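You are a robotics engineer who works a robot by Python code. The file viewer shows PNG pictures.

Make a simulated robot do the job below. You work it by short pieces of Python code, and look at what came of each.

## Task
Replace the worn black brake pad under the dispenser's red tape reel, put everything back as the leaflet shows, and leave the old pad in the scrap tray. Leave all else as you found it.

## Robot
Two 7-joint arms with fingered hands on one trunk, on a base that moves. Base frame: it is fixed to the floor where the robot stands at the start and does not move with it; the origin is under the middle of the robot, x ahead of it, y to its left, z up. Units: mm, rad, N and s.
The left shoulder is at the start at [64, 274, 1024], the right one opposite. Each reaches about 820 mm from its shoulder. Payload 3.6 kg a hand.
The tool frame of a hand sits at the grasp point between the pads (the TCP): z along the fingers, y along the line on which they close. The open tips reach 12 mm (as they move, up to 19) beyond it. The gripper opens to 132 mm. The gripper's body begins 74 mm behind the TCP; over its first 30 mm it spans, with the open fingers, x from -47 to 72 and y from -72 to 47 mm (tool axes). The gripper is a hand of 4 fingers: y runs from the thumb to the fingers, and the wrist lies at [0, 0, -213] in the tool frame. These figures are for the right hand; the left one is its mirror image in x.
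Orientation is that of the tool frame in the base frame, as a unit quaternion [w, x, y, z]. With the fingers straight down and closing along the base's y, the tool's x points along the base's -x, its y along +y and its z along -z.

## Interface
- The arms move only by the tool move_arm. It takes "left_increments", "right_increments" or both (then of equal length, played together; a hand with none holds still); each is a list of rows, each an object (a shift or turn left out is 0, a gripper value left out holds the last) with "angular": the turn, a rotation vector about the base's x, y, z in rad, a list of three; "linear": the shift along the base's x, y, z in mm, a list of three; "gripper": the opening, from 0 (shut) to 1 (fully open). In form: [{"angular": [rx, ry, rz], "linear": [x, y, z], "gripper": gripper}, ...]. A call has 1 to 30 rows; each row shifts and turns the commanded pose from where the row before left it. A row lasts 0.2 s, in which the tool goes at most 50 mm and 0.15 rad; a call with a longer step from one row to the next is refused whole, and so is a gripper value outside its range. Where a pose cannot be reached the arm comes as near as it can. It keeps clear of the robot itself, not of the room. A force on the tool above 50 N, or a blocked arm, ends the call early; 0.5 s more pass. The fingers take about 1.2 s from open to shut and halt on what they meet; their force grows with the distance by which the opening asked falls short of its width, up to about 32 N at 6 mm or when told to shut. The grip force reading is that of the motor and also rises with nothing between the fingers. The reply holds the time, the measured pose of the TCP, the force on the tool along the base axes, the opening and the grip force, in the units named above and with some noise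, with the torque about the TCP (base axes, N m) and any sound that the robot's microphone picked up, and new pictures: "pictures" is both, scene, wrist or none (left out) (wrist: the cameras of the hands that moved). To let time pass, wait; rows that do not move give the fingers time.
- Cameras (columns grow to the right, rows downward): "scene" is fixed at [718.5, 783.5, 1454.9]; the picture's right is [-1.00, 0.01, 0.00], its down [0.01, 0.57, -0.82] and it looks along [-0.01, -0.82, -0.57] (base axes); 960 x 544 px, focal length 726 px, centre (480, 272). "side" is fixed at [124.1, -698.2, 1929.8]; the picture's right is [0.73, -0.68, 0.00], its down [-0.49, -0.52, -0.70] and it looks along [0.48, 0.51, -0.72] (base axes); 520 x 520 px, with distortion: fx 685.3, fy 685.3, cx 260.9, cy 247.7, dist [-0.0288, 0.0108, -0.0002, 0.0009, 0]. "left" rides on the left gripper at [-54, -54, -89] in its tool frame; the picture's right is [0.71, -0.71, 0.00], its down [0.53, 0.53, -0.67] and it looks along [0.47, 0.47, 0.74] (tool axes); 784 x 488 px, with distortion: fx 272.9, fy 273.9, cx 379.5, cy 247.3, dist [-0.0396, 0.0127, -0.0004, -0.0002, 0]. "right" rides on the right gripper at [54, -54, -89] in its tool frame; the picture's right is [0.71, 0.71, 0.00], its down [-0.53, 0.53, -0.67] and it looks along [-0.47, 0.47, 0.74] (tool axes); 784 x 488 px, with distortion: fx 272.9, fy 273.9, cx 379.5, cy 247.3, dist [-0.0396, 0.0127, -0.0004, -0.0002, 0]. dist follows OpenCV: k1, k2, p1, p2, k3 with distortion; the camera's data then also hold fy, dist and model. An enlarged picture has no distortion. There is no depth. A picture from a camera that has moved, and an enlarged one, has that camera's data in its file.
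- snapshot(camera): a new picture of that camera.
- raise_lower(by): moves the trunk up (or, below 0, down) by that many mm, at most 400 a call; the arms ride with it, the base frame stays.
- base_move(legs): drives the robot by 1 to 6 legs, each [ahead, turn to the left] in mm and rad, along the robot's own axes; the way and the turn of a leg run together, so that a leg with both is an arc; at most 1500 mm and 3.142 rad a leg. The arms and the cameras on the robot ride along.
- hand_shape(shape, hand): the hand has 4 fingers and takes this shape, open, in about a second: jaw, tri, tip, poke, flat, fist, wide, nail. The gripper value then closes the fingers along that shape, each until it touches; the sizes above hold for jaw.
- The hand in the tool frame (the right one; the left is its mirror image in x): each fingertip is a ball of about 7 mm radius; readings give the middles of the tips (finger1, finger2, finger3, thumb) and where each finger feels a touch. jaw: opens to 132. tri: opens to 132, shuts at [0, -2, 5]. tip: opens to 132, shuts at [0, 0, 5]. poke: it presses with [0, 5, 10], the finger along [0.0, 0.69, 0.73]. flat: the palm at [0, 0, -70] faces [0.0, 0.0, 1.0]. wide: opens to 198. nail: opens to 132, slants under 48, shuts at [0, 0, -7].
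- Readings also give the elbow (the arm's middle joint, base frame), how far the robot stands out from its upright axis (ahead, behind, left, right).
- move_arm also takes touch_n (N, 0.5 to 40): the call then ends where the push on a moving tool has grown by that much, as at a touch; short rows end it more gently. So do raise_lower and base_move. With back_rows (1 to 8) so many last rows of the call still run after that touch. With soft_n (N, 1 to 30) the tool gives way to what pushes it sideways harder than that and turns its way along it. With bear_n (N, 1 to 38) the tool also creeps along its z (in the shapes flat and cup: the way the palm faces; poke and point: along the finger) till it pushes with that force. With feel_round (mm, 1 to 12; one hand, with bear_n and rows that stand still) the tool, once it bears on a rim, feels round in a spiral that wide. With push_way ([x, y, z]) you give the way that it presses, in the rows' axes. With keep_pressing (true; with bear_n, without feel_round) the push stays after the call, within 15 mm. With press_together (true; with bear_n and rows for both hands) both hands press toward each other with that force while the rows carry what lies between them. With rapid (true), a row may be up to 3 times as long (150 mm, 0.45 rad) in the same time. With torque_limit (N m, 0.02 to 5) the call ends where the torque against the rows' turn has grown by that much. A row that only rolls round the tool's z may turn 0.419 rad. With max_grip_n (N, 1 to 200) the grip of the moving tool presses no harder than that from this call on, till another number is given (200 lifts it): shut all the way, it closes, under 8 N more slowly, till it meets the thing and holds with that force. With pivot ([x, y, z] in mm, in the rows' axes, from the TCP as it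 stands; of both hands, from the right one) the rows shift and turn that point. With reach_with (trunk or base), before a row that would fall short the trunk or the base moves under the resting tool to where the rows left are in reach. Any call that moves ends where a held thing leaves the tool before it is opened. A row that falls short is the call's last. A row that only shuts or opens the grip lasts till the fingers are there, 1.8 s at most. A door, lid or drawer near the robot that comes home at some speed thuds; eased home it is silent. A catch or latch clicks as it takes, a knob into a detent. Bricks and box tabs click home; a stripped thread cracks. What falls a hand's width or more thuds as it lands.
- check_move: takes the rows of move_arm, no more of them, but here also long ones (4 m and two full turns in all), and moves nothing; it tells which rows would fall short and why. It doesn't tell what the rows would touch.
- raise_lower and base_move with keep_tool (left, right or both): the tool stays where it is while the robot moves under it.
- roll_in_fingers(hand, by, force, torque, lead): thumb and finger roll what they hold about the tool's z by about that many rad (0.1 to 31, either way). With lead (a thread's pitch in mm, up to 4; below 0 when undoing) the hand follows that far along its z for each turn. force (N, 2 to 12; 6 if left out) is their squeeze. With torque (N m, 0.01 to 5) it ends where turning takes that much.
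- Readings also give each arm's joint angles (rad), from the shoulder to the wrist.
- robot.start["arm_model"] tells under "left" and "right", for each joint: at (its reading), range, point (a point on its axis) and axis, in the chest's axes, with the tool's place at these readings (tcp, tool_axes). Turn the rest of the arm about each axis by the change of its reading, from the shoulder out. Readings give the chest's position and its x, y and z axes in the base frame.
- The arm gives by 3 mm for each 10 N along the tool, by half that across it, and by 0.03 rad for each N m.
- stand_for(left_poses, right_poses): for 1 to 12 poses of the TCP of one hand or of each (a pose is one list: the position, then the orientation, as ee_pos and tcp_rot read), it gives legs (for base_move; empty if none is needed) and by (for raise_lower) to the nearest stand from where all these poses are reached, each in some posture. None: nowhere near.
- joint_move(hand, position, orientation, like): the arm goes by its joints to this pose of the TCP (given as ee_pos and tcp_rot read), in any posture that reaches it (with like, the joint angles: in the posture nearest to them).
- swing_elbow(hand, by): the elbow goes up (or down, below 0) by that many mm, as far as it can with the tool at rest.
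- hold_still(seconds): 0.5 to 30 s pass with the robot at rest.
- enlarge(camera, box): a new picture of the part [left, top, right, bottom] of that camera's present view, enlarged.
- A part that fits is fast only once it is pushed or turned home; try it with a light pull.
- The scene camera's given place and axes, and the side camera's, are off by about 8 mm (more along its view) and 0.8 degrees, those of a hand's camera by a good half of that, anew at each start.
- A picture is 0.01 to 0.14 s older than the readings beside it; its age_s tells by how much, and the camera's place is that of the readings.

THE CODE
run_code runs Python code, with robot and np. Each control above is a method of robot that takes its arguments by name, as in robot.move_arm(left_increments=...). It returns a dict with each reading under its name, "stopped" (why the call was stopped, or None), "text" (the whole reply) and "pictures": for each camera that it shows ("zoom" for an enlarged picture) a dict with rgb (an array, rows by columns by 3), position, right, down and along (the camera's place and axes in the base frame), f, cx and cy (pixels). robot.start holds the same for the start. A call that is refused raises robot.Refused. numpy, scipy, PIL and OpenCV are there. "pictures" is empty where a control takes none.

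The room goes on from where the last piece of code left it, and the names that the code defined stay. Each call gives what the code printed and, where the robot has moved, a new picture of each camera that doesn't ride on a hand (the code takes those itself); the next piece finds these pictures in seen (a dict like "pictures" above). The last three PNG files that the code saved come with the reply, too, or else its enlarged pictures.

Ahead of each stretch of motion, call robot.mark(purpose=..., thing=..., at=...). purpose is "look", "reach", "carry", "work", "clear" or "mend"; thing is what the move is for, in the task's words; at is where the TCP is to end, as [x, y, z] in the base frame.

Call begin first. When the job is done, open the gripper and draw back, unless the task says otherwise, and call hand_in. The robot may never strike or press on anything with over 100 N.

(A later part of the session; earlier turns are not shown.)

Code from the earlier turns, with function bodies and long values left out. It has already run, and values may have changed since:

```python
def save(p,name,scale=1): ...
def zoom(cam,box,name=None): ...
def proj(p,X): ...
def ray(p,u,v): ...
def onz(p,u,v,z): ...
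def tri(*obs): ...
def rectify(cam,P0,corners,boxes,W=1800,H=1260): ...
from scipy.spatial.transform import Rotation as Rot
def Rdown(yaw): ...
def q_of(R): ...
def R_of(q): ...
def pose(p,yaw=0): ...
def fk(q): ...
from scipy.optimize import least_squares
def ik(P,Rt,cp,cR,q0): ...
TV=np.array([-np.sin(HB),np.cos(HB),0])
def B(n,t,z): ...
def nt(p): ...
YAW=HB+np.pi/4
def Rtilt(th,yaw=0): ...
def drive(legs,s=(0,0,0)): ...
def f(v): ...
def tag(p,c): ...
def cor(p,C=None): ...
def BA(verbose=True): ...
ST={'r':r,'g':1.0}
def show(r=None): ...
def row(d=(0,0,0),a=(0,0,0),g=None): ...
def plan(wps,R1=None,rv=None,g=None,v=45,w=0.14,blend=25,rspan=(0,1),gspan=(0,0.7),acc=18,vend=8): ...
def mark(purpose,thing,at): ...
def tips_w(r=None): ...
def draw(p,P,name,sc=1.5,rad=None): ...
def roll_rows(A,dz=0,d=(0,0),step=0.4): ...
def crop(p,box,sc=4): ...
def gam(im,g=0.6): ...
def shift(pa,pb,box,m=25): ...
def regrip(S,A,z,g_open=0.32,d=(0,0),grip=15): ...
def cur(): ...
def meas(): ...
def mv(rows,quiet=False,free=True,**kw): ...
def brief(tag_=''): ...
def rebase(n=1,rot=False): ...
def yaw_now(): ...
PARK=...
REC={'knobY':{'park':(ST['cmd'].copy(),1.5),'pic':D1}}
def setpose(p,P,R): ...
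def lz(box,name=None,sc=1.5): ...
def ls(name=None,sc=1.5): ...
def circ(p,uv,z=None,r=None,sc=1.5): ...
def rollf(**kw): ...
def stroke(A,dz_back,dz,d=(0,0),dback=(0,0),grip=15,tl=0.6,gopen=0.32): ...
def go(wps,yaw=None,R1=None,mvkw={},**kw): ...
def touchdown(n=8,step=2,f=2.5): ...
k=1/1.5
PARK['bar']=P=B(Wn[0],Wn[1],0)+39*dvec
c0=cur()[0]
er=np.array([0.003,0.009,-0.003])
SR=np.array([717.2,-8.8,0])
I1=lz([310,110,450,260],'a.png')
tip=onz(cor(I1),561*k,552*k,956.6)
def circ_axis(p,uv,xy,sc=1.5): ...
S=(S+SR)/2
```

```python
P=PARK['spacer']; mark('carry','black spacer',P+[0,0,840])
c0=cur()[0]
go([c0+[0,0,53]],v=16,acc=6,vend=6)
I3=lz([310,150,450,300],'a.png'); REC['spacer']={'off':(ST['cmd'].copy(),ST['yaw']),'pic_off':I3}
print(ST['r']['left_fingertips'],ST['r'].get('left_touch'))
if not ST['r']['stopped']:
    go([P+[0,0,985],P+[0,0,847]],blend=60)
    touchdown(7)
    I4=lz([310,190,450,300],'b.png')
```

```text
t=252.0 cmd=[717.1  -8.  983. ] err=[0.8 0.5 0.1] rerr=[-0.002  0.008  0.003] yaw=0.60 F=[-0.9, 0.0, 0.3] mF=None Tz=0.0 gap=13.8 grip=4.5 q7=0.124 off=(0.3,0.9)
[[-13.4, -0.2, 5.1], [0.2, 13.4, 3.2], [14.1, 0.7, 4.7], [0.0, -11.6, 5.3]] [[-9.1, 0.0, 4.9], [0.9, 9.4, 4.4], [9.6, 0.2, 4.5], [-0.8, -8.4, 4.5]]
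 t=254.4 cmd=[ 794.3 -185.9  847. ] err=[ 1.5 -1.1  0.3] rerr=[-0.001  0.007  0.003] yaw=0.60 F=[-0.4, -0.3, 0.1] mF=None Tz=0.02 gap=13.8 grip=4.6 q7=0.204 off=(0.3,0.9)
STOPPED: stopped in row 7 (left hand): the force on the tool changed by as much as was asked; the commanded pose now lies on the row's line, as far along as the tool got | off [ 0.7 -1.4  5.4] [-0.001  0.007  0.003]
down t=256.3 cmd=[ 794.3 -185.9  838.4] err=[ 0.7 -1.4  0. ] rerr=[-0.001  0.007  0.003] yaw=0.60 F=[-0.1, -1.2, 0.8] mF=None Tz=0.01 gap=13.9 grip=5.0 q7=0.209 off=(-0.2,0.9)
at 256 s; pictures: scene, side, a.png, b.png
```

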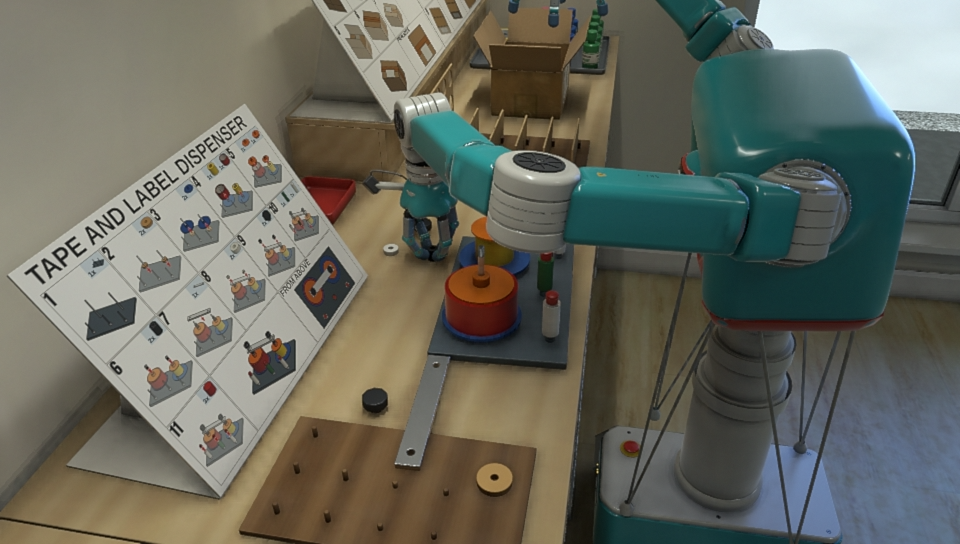

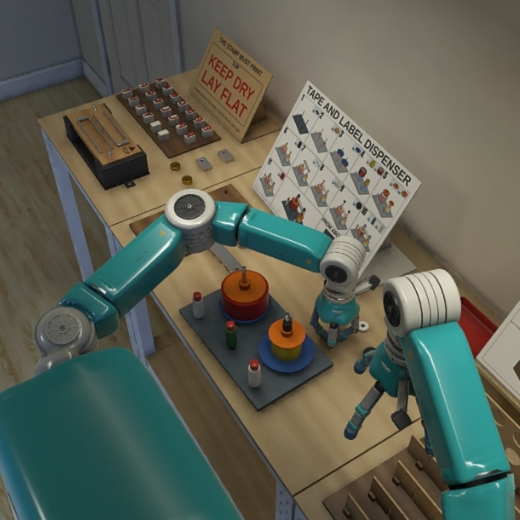

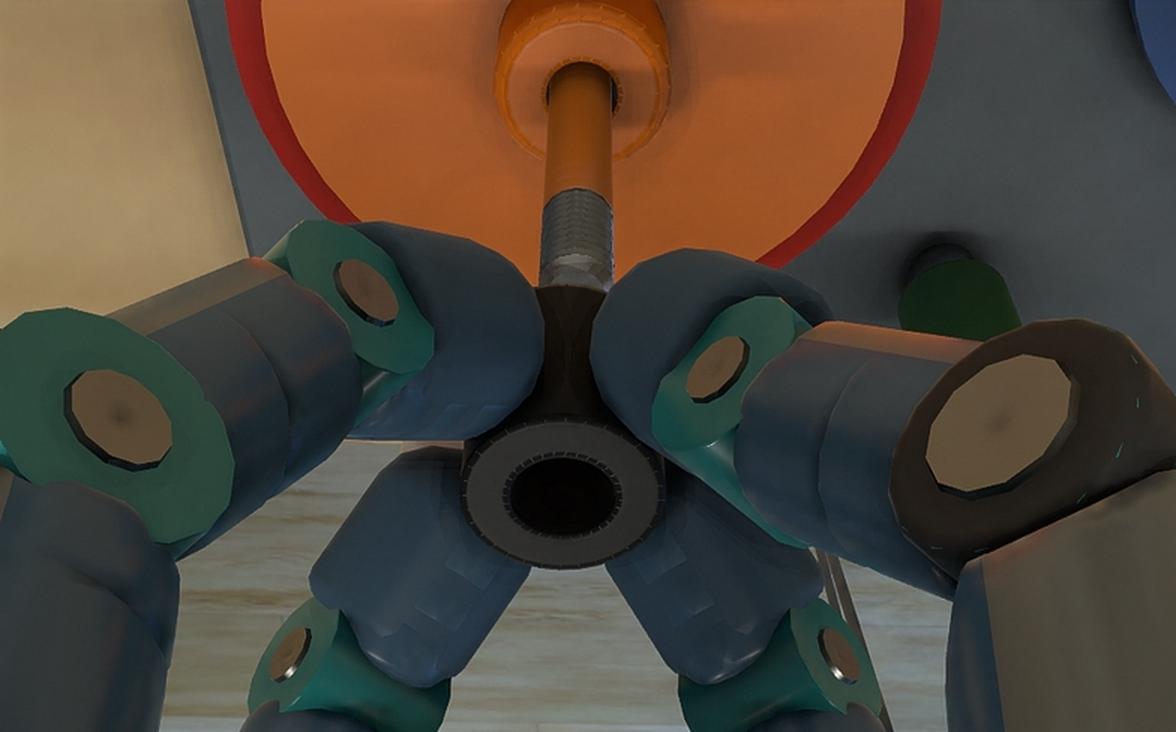

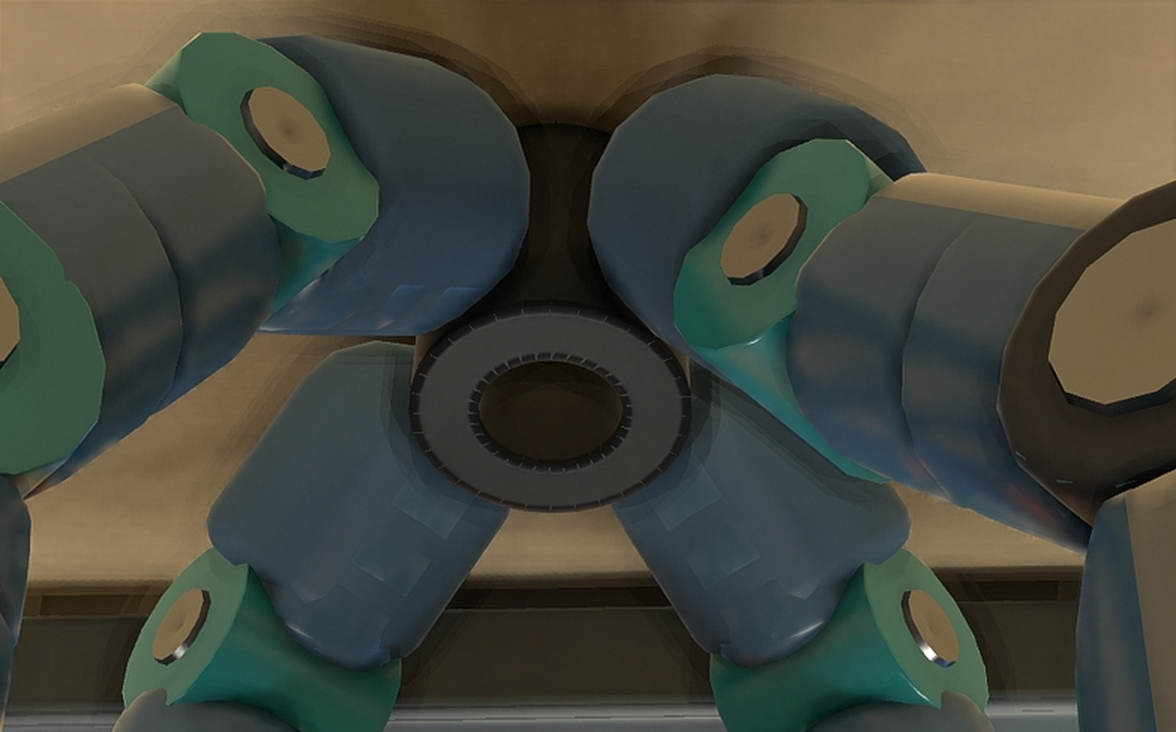

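```python
REC['spacer']['park']=(ST['cmd'].copy(),ST['yaw']); REC['spacer']['pic']=I4
mark('clear','black spacer',P+[0,0,870])
mv([row(g=34/132)],quiet=True)
I5=lz([310,190,450,300],'b.png')
SR=np.array([717.2,-7.8,0])
mark('reach','orange cap',SR+[0,0,913])
go([P+[0,0,988],SR+[0,0,988],SR+[0,0,940]],blend=[70,16],g=40/132,gspan=(0.35,1))
J1=lz([290,120,470,270],'a.png')
```

```text
t=260.8 cmd=[717.2  -7.8 940. ] err=[ 0.2  0.3 -1.6] rerr=[-0.001  0.007  0.003] yaw=0.60 F=[0.9, 0.4, -0.5] mF=None Tz=0.01 gap=39.6 grip=0.1 q7=0.141 off=(0.9,0.4)
at 261 s; pictures: scene, side, b.png, a.png
```

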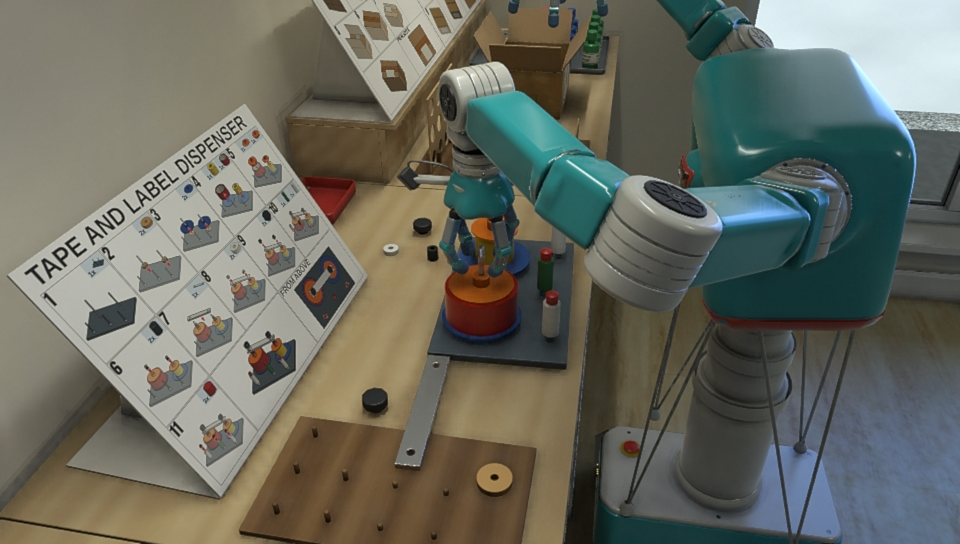

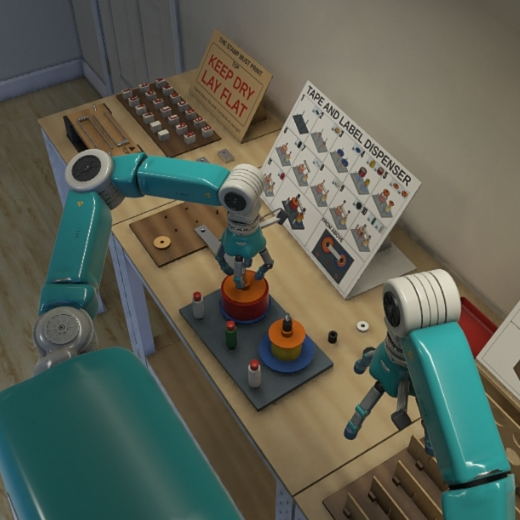

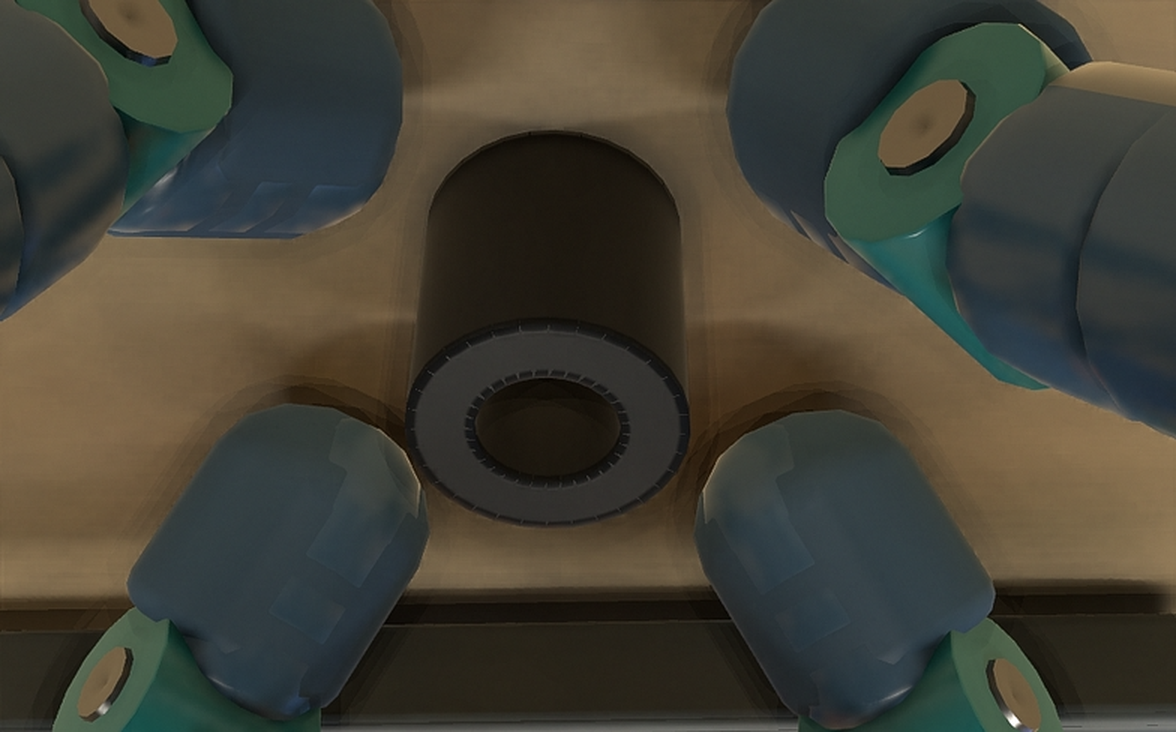

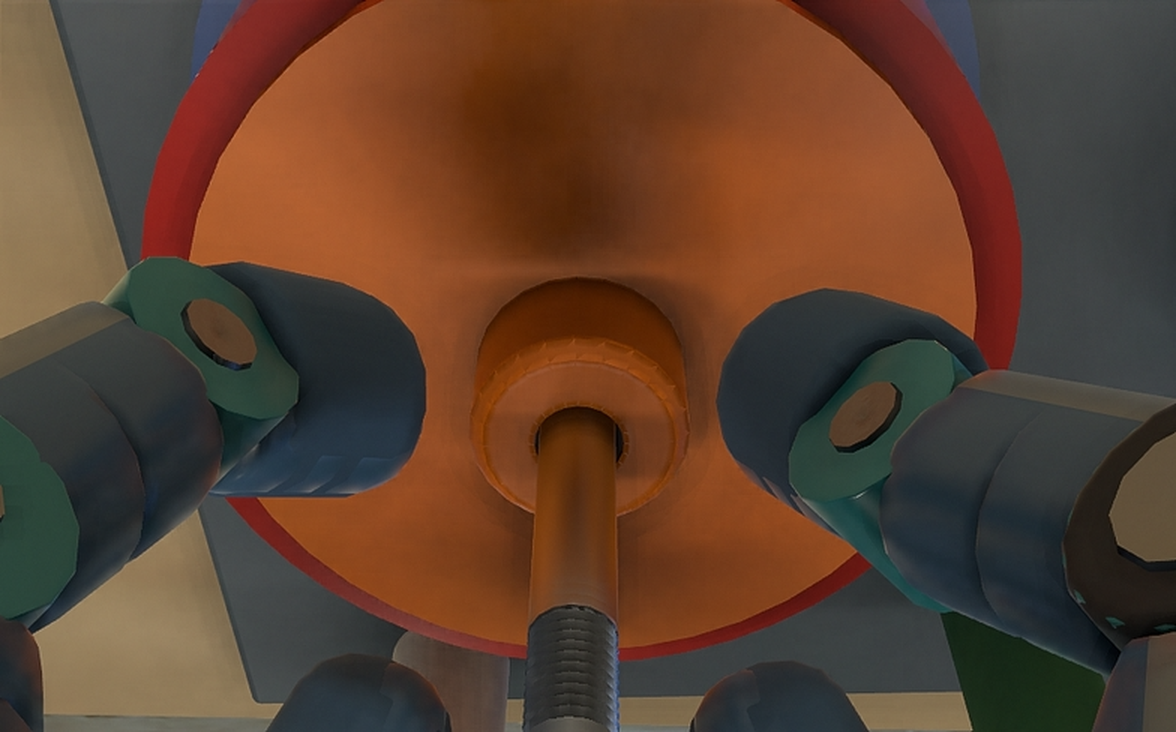

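```python
c=circ(I5,[(406,425),(430,368),(485,329),(548,317),(615,331),(668,372),(690,427),(668,480),(610,517),(548,527),(490,518),(432,482)],r=9); print('spacer parked',c); REC['spacer']['xy']=c[0]
ht=[(470,425),(485,380),(525,347),(578,338),(630,347),(672,380),(690,425),(672,478),(620,517),(530,511),(487,475)]
c=circ(J1,ht,r=12); print('hub top',c); H=c[0]
print('hub base',circ_axis(J1,[(490,322),(530,288),(582,277),(635,290),(672,328)],H))
cp=[(191,250),(215,165),(270,80),(330,28),(378,0),(778,0),(850,48),(920,135),(962,225),(976,330),(260,500),(330,568),(420,620),(525,645),(622,646),(740,622),(820,580),(858,552)]
print('cap',circ_axis(J1,cp,H),circ(J1,cp,r=44))
rl=[(142,250),(155,165),(190,88),(1021,260),(1010,170),(975,95),(1012,368),(228,500),(300,575),(400,630),(525,658),(622,661),(750,636),(868,568)]
print('reel',circ_axis(J1,rl,H),circ(J1,rl,r=49.5))
```

```text
spacer parked (array([ 793.51, -184.48,  844.13,    9.  ]), 0.23)
hub top (array([713.48,  -7.21, 907.74,  12.  ]), 0.25)
hub base (array([894.63,  11.91]), np.float64(0.17))
cap (array([894.38,  45.04]), np.float64(0.58)) (array([715.36,  -7.42, 897.47,  44.  ]), 0.43)
reel (array([891.16,  50.91]), np.float64(0.63)) (array([715.74,  -7.59, 894.97,  49.5 ]), 0.56)
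at 261 s; pictures: none, as the robot has not moved
```

```python
for nm,uv in (('hub top',ht),('hub base',[(490,322),(530,288),(582,277),(635,290),(672,328)]),('cap',cp),('reel',rl)): print(nm,circ_axis(J1,uv,SR))
print('thread start',circ_axis(J1,[(528,622),(545,610),(572,605),(600,610),(617,622)],SR))
go([SR+[0,0,917]],mvkw=dict(quiet=True))
r=mv([row([0,0,-1.5])]*3,touch_n=2.0)
if r['stopped']: ST['cmd'][2]=meas()[0][2]
print(r['left_force'])
J2=lz([310,190,450,300],'a.png')
SJ=tag(zoom('scene',[420,225,580,315],'b.png'),'scene')
```

```text
hub top (array([913.28,  11.45]), np.float64(0.35))
hub base (array([859.1 ,  16.77]), np.float64(6.26))
cap (array([900.54,  42.97]), np.float64(0.41))
reel (array([897.44,  48.59]), np.float64(0.48))
thread start (array([925.45,  14.62]), np.float64(1.63))
 t=263.0 cmd=[717.2  -7.8 912.5] err=[ 2.3 -0.6 -1.8] rerr=[-0.002  0.008  0.003] yaw=0.60 F=[0.3, -0.6, -0.8] mF=None Tz=0.0 gap=39.6 grip=0.1 q7=0.148 off=(0.9,0.4)
[0.3, -0.6, -0.8]
at 263 s; pictures: scene, side, a.png, b.png
```

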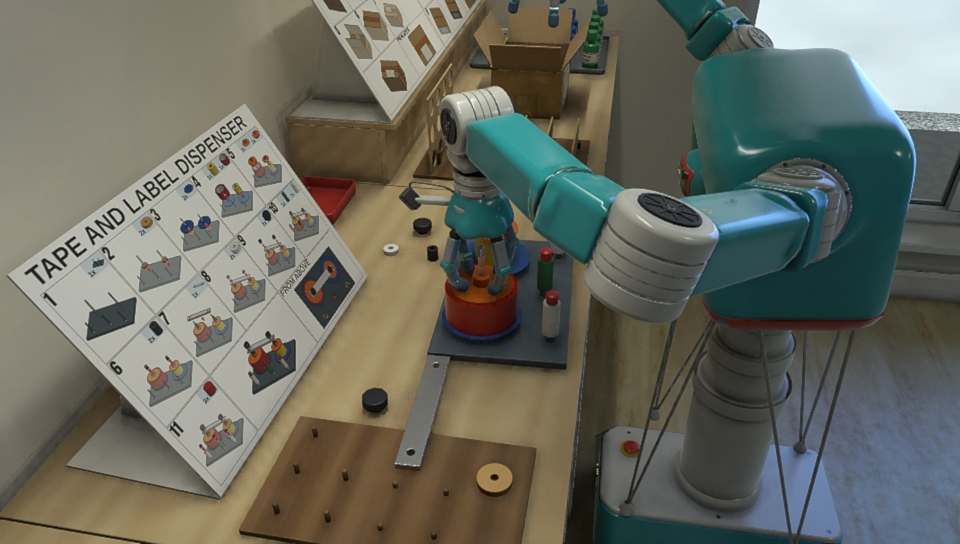

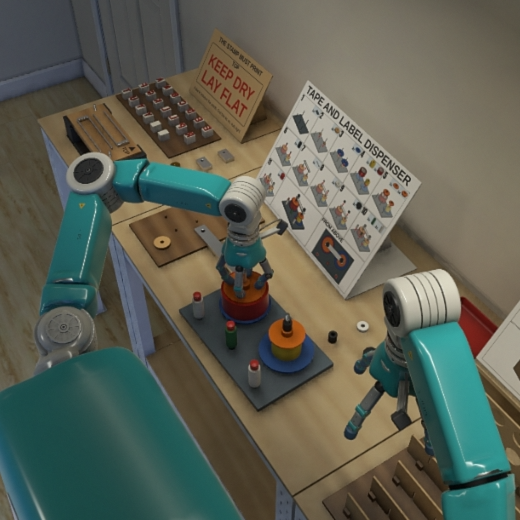

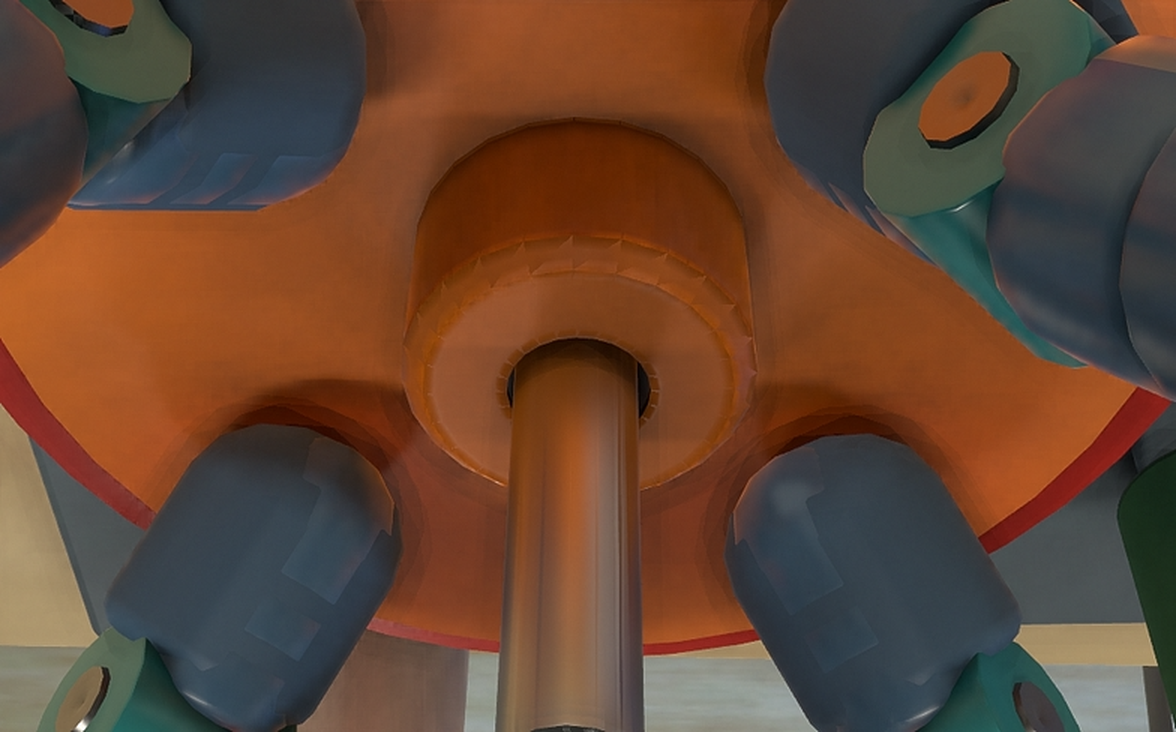

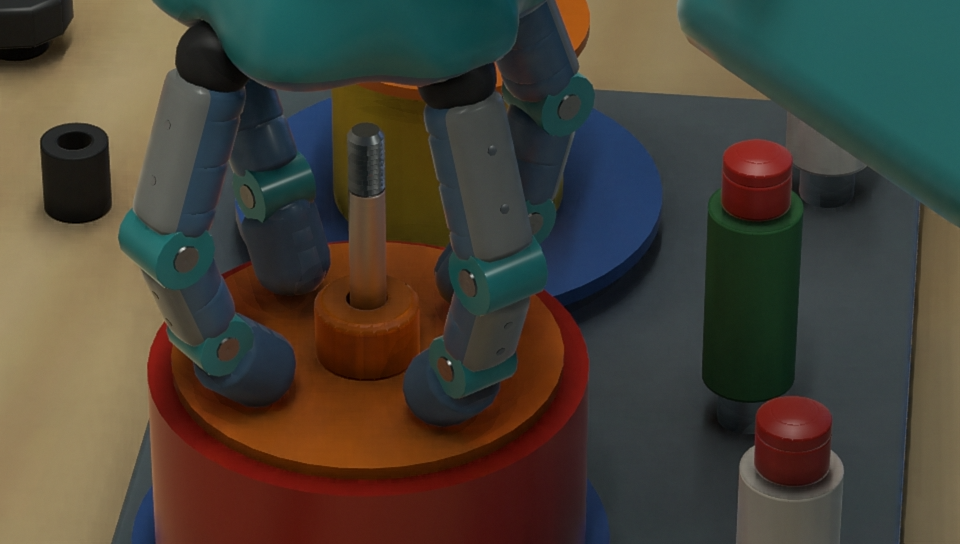

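```python
mv([row(-0.7*TV,g=0.0),row(),row(),row()],max_grip_n=8)
print(ST['r']['left_fingertips'],ST['r'].get('left_touch'))
REC['cap']={'grip':(ST['cmd'].copy(),ST['yaw'])}
P=PARK['cap']; mark('carry','orange cap',P+[0,0,850])
c0=cur()[0]
go([c0+[0,0,40]],v=14,acc=5,vend=8)
print(ST['r']['left_fingertips'],ST['r'].get('left_touch'))
J3=lz([310,190,450,300],'a.png')
SJ2=tag(zoom('scene',[420,225,580,315],'b.png'),'scene')
```

```text
t=264.9 cmd=[717.1  -8.5 912.5] err=[ 0.9 -0.1 -2. ] rerr=[-0.002  0.008  0.003] yaw=0.60 F=[-0.4, 0.3, -0.5] mF=[-0.42, 0.0, 0.22] Tz=0.02 gap=18.3 grip=8.2 q7=0.152 off=(-0.7,0.3)
[[-16.3, 0.0, 5.6], [0.0, 16.5, 6.2], [15.0, -0.4, 4.9], [-0.2, -15.8, 4.7]] [[-11.1, 1.6, 5.2], [0.3, 11.3, 6.2], [10.8, -0.4, 5.0], [-0.9, -10.8, 5.5]]
 t=266.4 cmd=[717.1  -8.5 952.5] err=[ 1.4 -0.3 -2.1] rerr=[-0.002  0.008  0.003] yaw=0.60 F=[-0.3, 0.0, -0.3] mF=None Tz=0.0 gap=18.5 grip=7.8 q7=0.141 off=(-0.7,0.0)
[[-16.3, 0.0, 5.6], [-0.4, 14.9, 4.5], [15.0, -0.4, 4.9], [-0.1, -14.8, 4.4]] [[-11.1, 0.6, 5.0], [1.0, 11.3, 4.6], [10.8, -1.2, 5.0], [-1.3, -10.1, 4.5]]
at 266 s; pictures: scene, side, a.png, b.png
```

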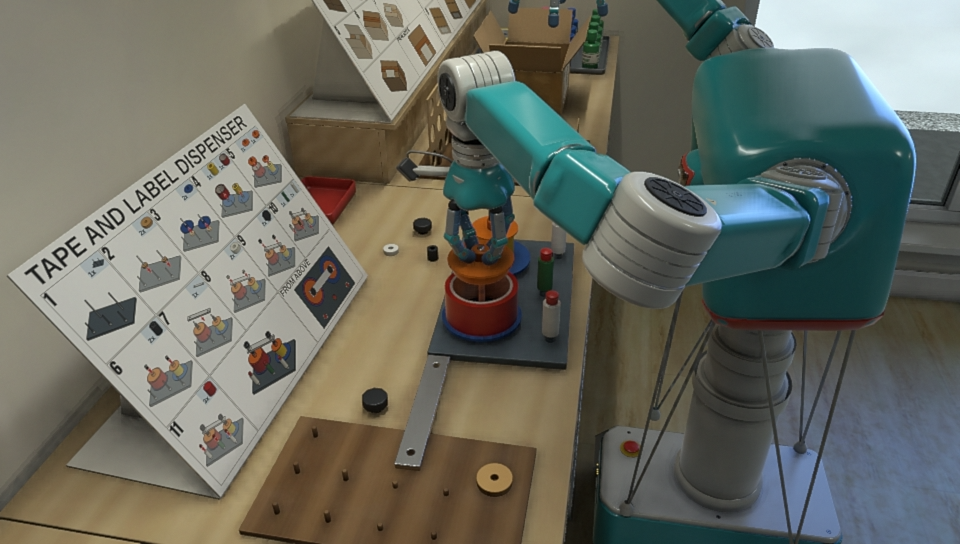

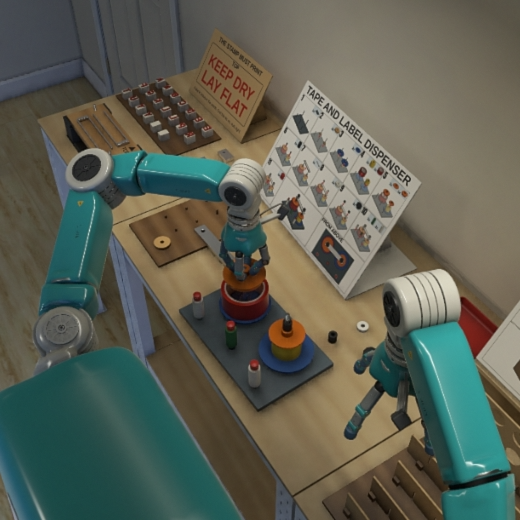

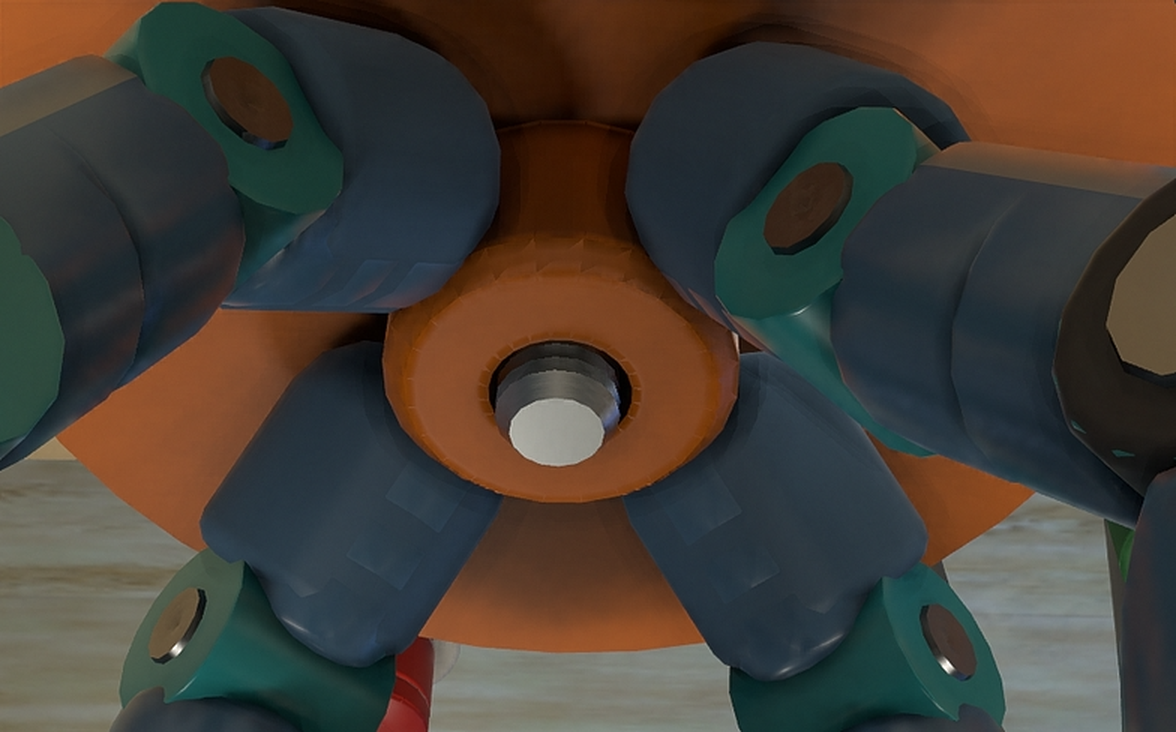

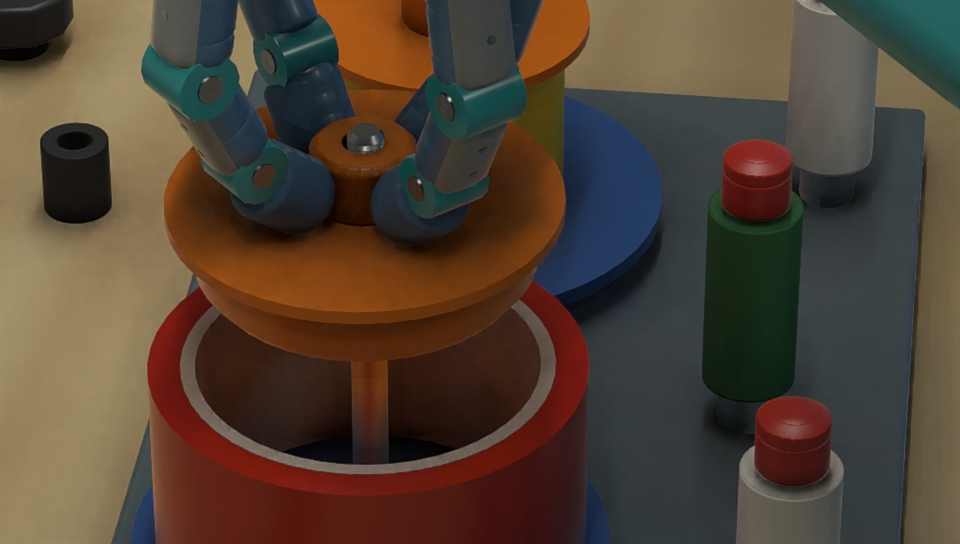

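```python
c0=cur()[0]
go([[c0[0],c0[1],998]],v=16,acc=8,vend=6)
J4=lz([310,190,450,300]); J4b=ls(); REC['cap'].update(off=(ST['cmd'].copy(),ST['yaw']),pic_off=J4)
SJ3=tag(zoom('scene',[420,205,580,295],'a.png'),'scene')
go([[c0[0],c0[1],1008],P+[0,0,1006],P+[0,0,864]],blend=[9,45])
touchdown(9)
print(ST['r']['left_elbow'])
J5=lz([310,190,450,300],'b.png')
```

```text
t=267.9 cmd=[717.1  -8.5 998. ] err=[ 0.5 -0.2 -2.4] rerr=[-0.002  0.008  0.003] yaw=0.60 F=[-1.3, -0.5, 0.5] mF=None Tz=-0.02 gap=18.5 grip=7.9 q7=0.124 off=(-0.7,0.0)
 t=270.7 cmd=[ 608. -283.  864.] err=[ 1.1  0.5 -0.6] rerr=[-0.001  0.007  0.003] yaw=0.60 F=[0.4, -0.3, -1.0] mF=None Tz=-0.01 gap=18.4 grip=7.8 q7=0.84 off=(0.2,0.0)
STOPPED: stopped in row 8 (left hand): the force on the tool changed by as much as was asked; the commanded pose now lies on the row's line, as far along as the tool got | off [1.6 0.3 5.7] [-0.002  0.008  0.003]
down t=272.8 cmd=[ 608.  -283.   851.7] err=[1.6 0.3 0. ] rerr=[-0.002  0.008  0.003] yaw=0.60 F=[-0.1, -0.3, 1.5] mF=None Tz=0.04 gap=18.7 grip=7.9 q7=0.846 off=(0.2,0.0)
[650.8, 2.9, 1103.4]
at 273 s; pictures: scene, side, a.png, b.png
```

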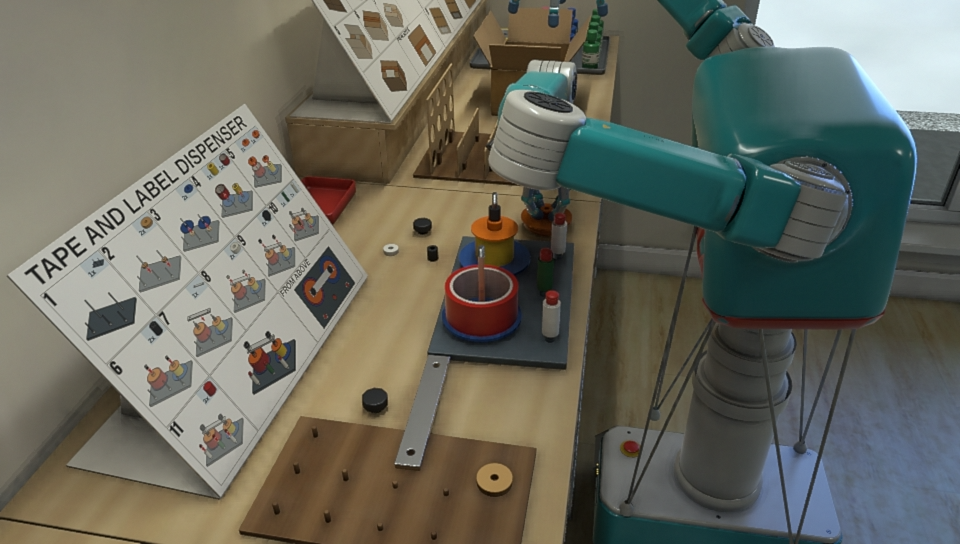

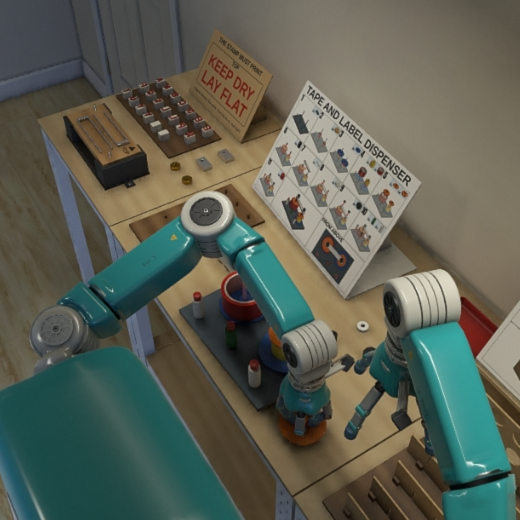

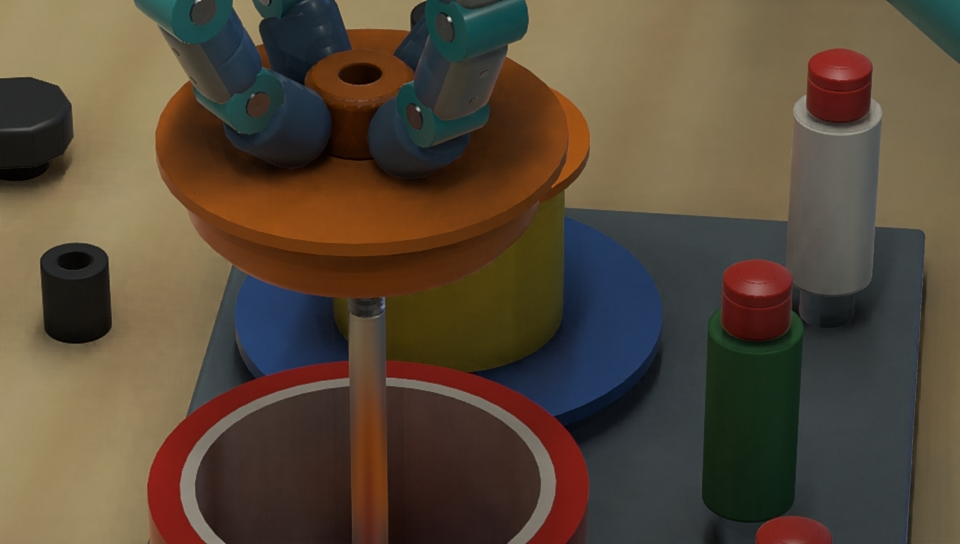

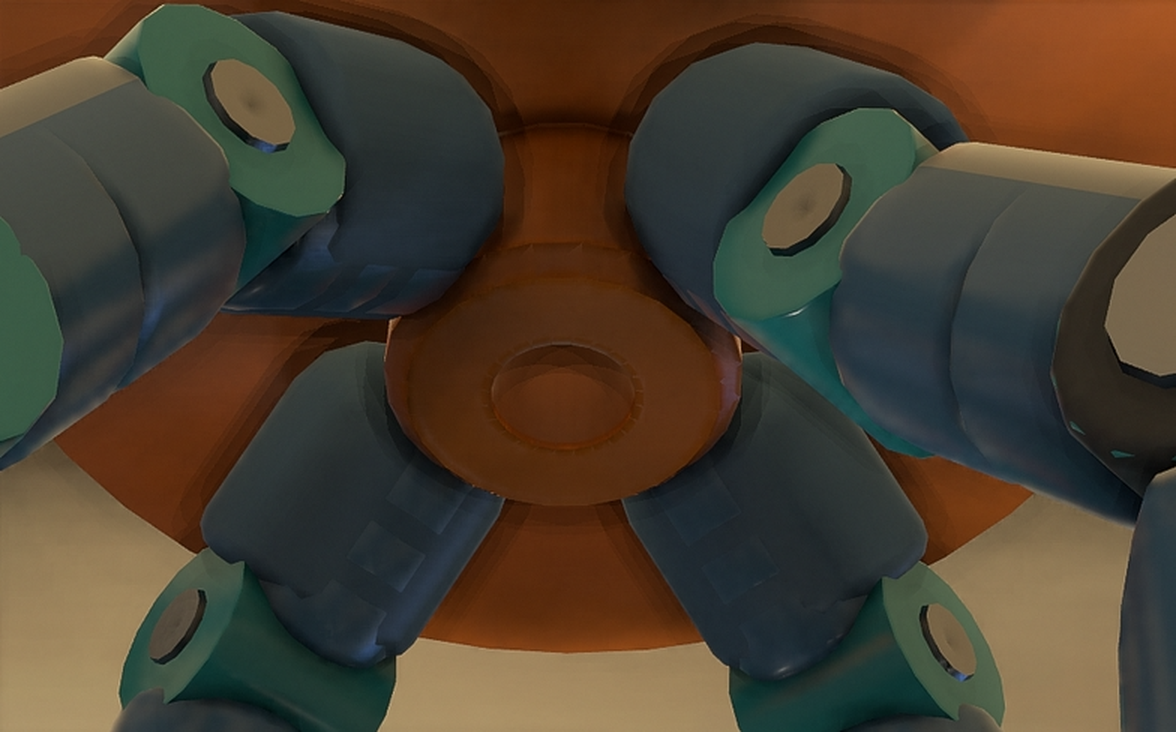

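```python
REC['cap']['park']=(ST['cmd'].copy(),ST['yaw']); REC['cap']['pic']=J5
mark('clear','orange cap',P+[0,0,890])
mv([row(g=40/132)],quiet=True)
J6=lz([310,190,450,300],'b.png')
mark('reach','red tape reel',SR+[0,0,894])
go([P+[0,0,990],SR+[0,0,990],SR+[0,0,930]],blend=[70,25],g=120/132,gspan=(0.2,1))
K1=ls('a.png')
```

```text
t=277.0 cmd=[717.2  -7.8 930. ] err=[ 0.8 -0.2 -0.6] rerr=[-0.002  0.008  0.003] yaw=0.60 F=[-0.6, 0.2, -0.1] mF=None Tz=0.0 gap=119.4 grip=0.0 q7=0.141 off=(-0.4,0.1)
at 277 s; pictures: scene, side, b.png, a.png
```

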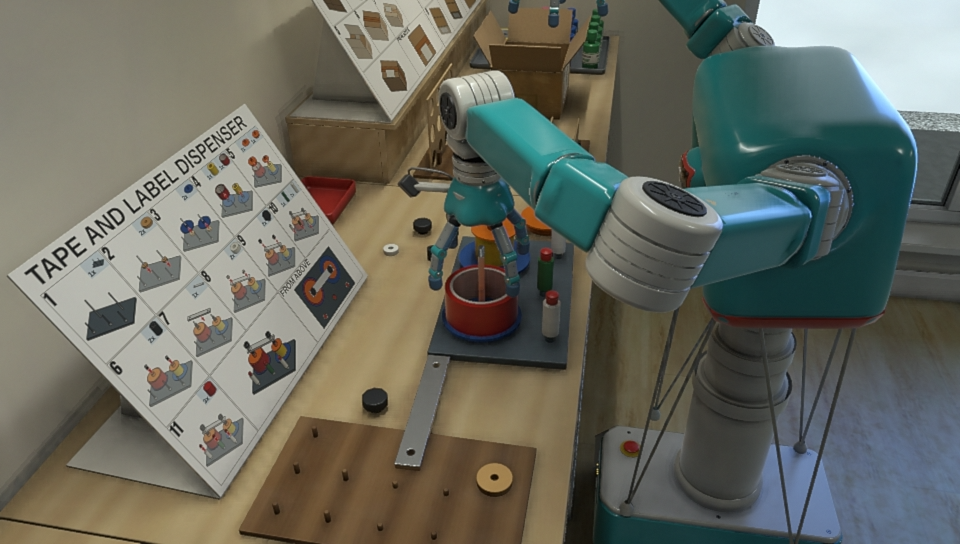

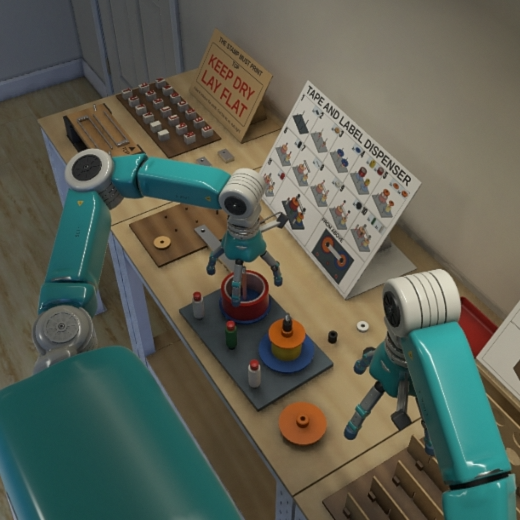

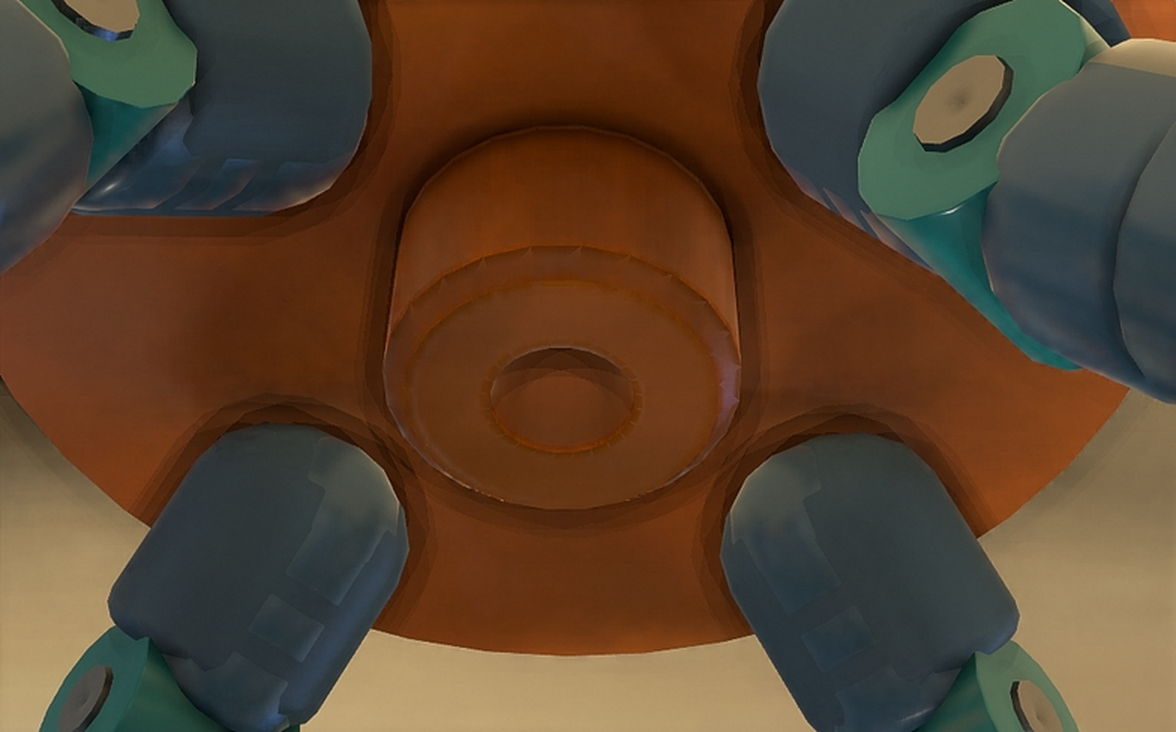

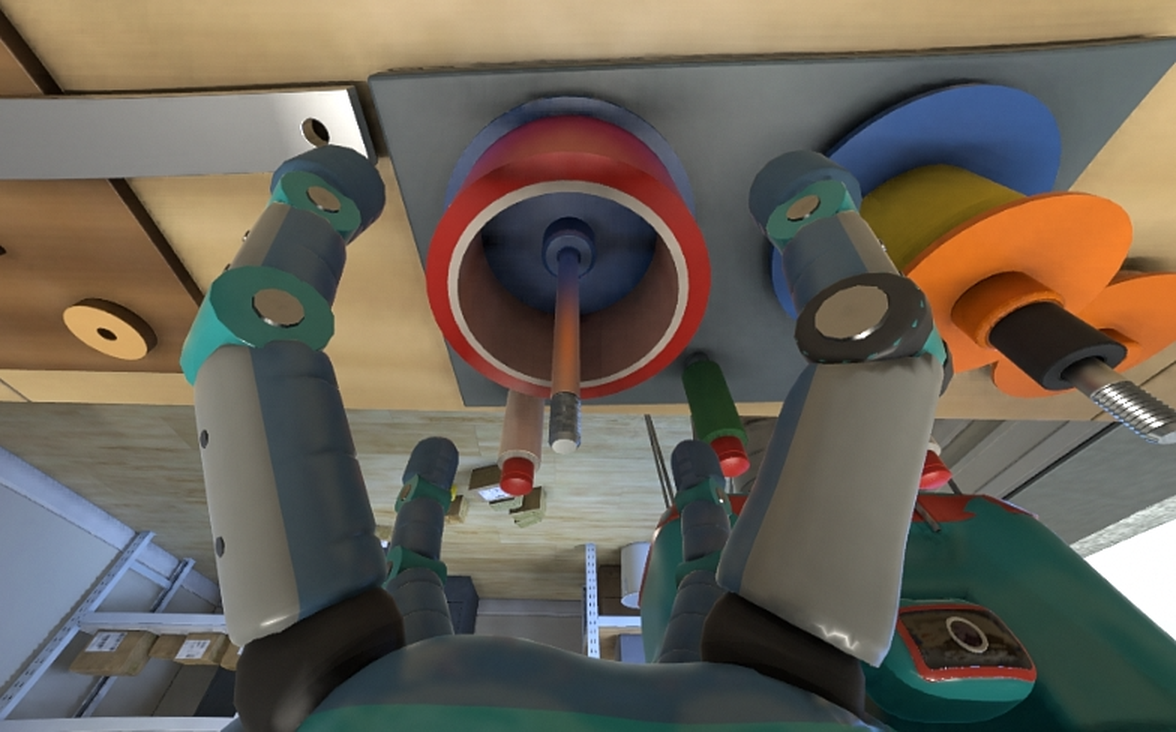

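```python
print('tip',onz(cor(K1),564*k,446*k,956.0).round(1))
rl=[(427,285),(445,215),(500,172),(568,160),(640,175),(692,220),(711,290),(690,350),(630,390),(582,399),(510,390),(450,345)]
print('reel',circ_axis(K1,rl,SR),circ(K1,rl,r=48.8))
go([SR+[0,0,893]],v=18,vend=5)
K2=ls('a.png')
mv([row(g=0.0),row(),row()],max_grip_n=14)
print(ST['r']['left_fingertips'],ST['r'].get('left_touch'))
K3=ls('b.png')
```

```text
tip [713.7  -7.1 956. ]
reel (array([899.41,  47.57]), np.float64(2.27)) (array([715.12,  -8.07, 896.33,  48.8 ]), 1.69)
 t=278.0 cmd=[717.2  -7.8 893. ] err=[ 0.6 -0.5  0. ] rerr=[-0.002  0.008  0.003] yaw=0.60 F=[-0.9, -0.4, 0.4] mF=None Tz=0.0 gap=119.4 grip=0.1 q7=0.157 off=(-0.4,0.1)
 t=280.1 cmd=[717.2  -7.8 893. ] err=[ 0.7 -0.6  0.2] rerr=[-0.002  0.008  0.003] yaw=0.60 F=[-0.3, -1.2, -0.2] mF=[-0.03, -0.07, -0.01] Tz=-0.03 gap=91.0 grip=13.7 q7=0.155 off=(-0.3,-0.4)
[[-52.3, -0.8, 5.1], [-0.3, 52.0, 6.0], [51.6, -0.3, 6.5], [0.4, -52.9, 4.7]] [[-48.4, 0.9, 5.6], [1.4, 47.5, 6.2], [48.3, -0.2, 6.7], [-0.5, -48.8, 4.8]]
at 280 s; pictures: scene, side, a.png, b.png
```

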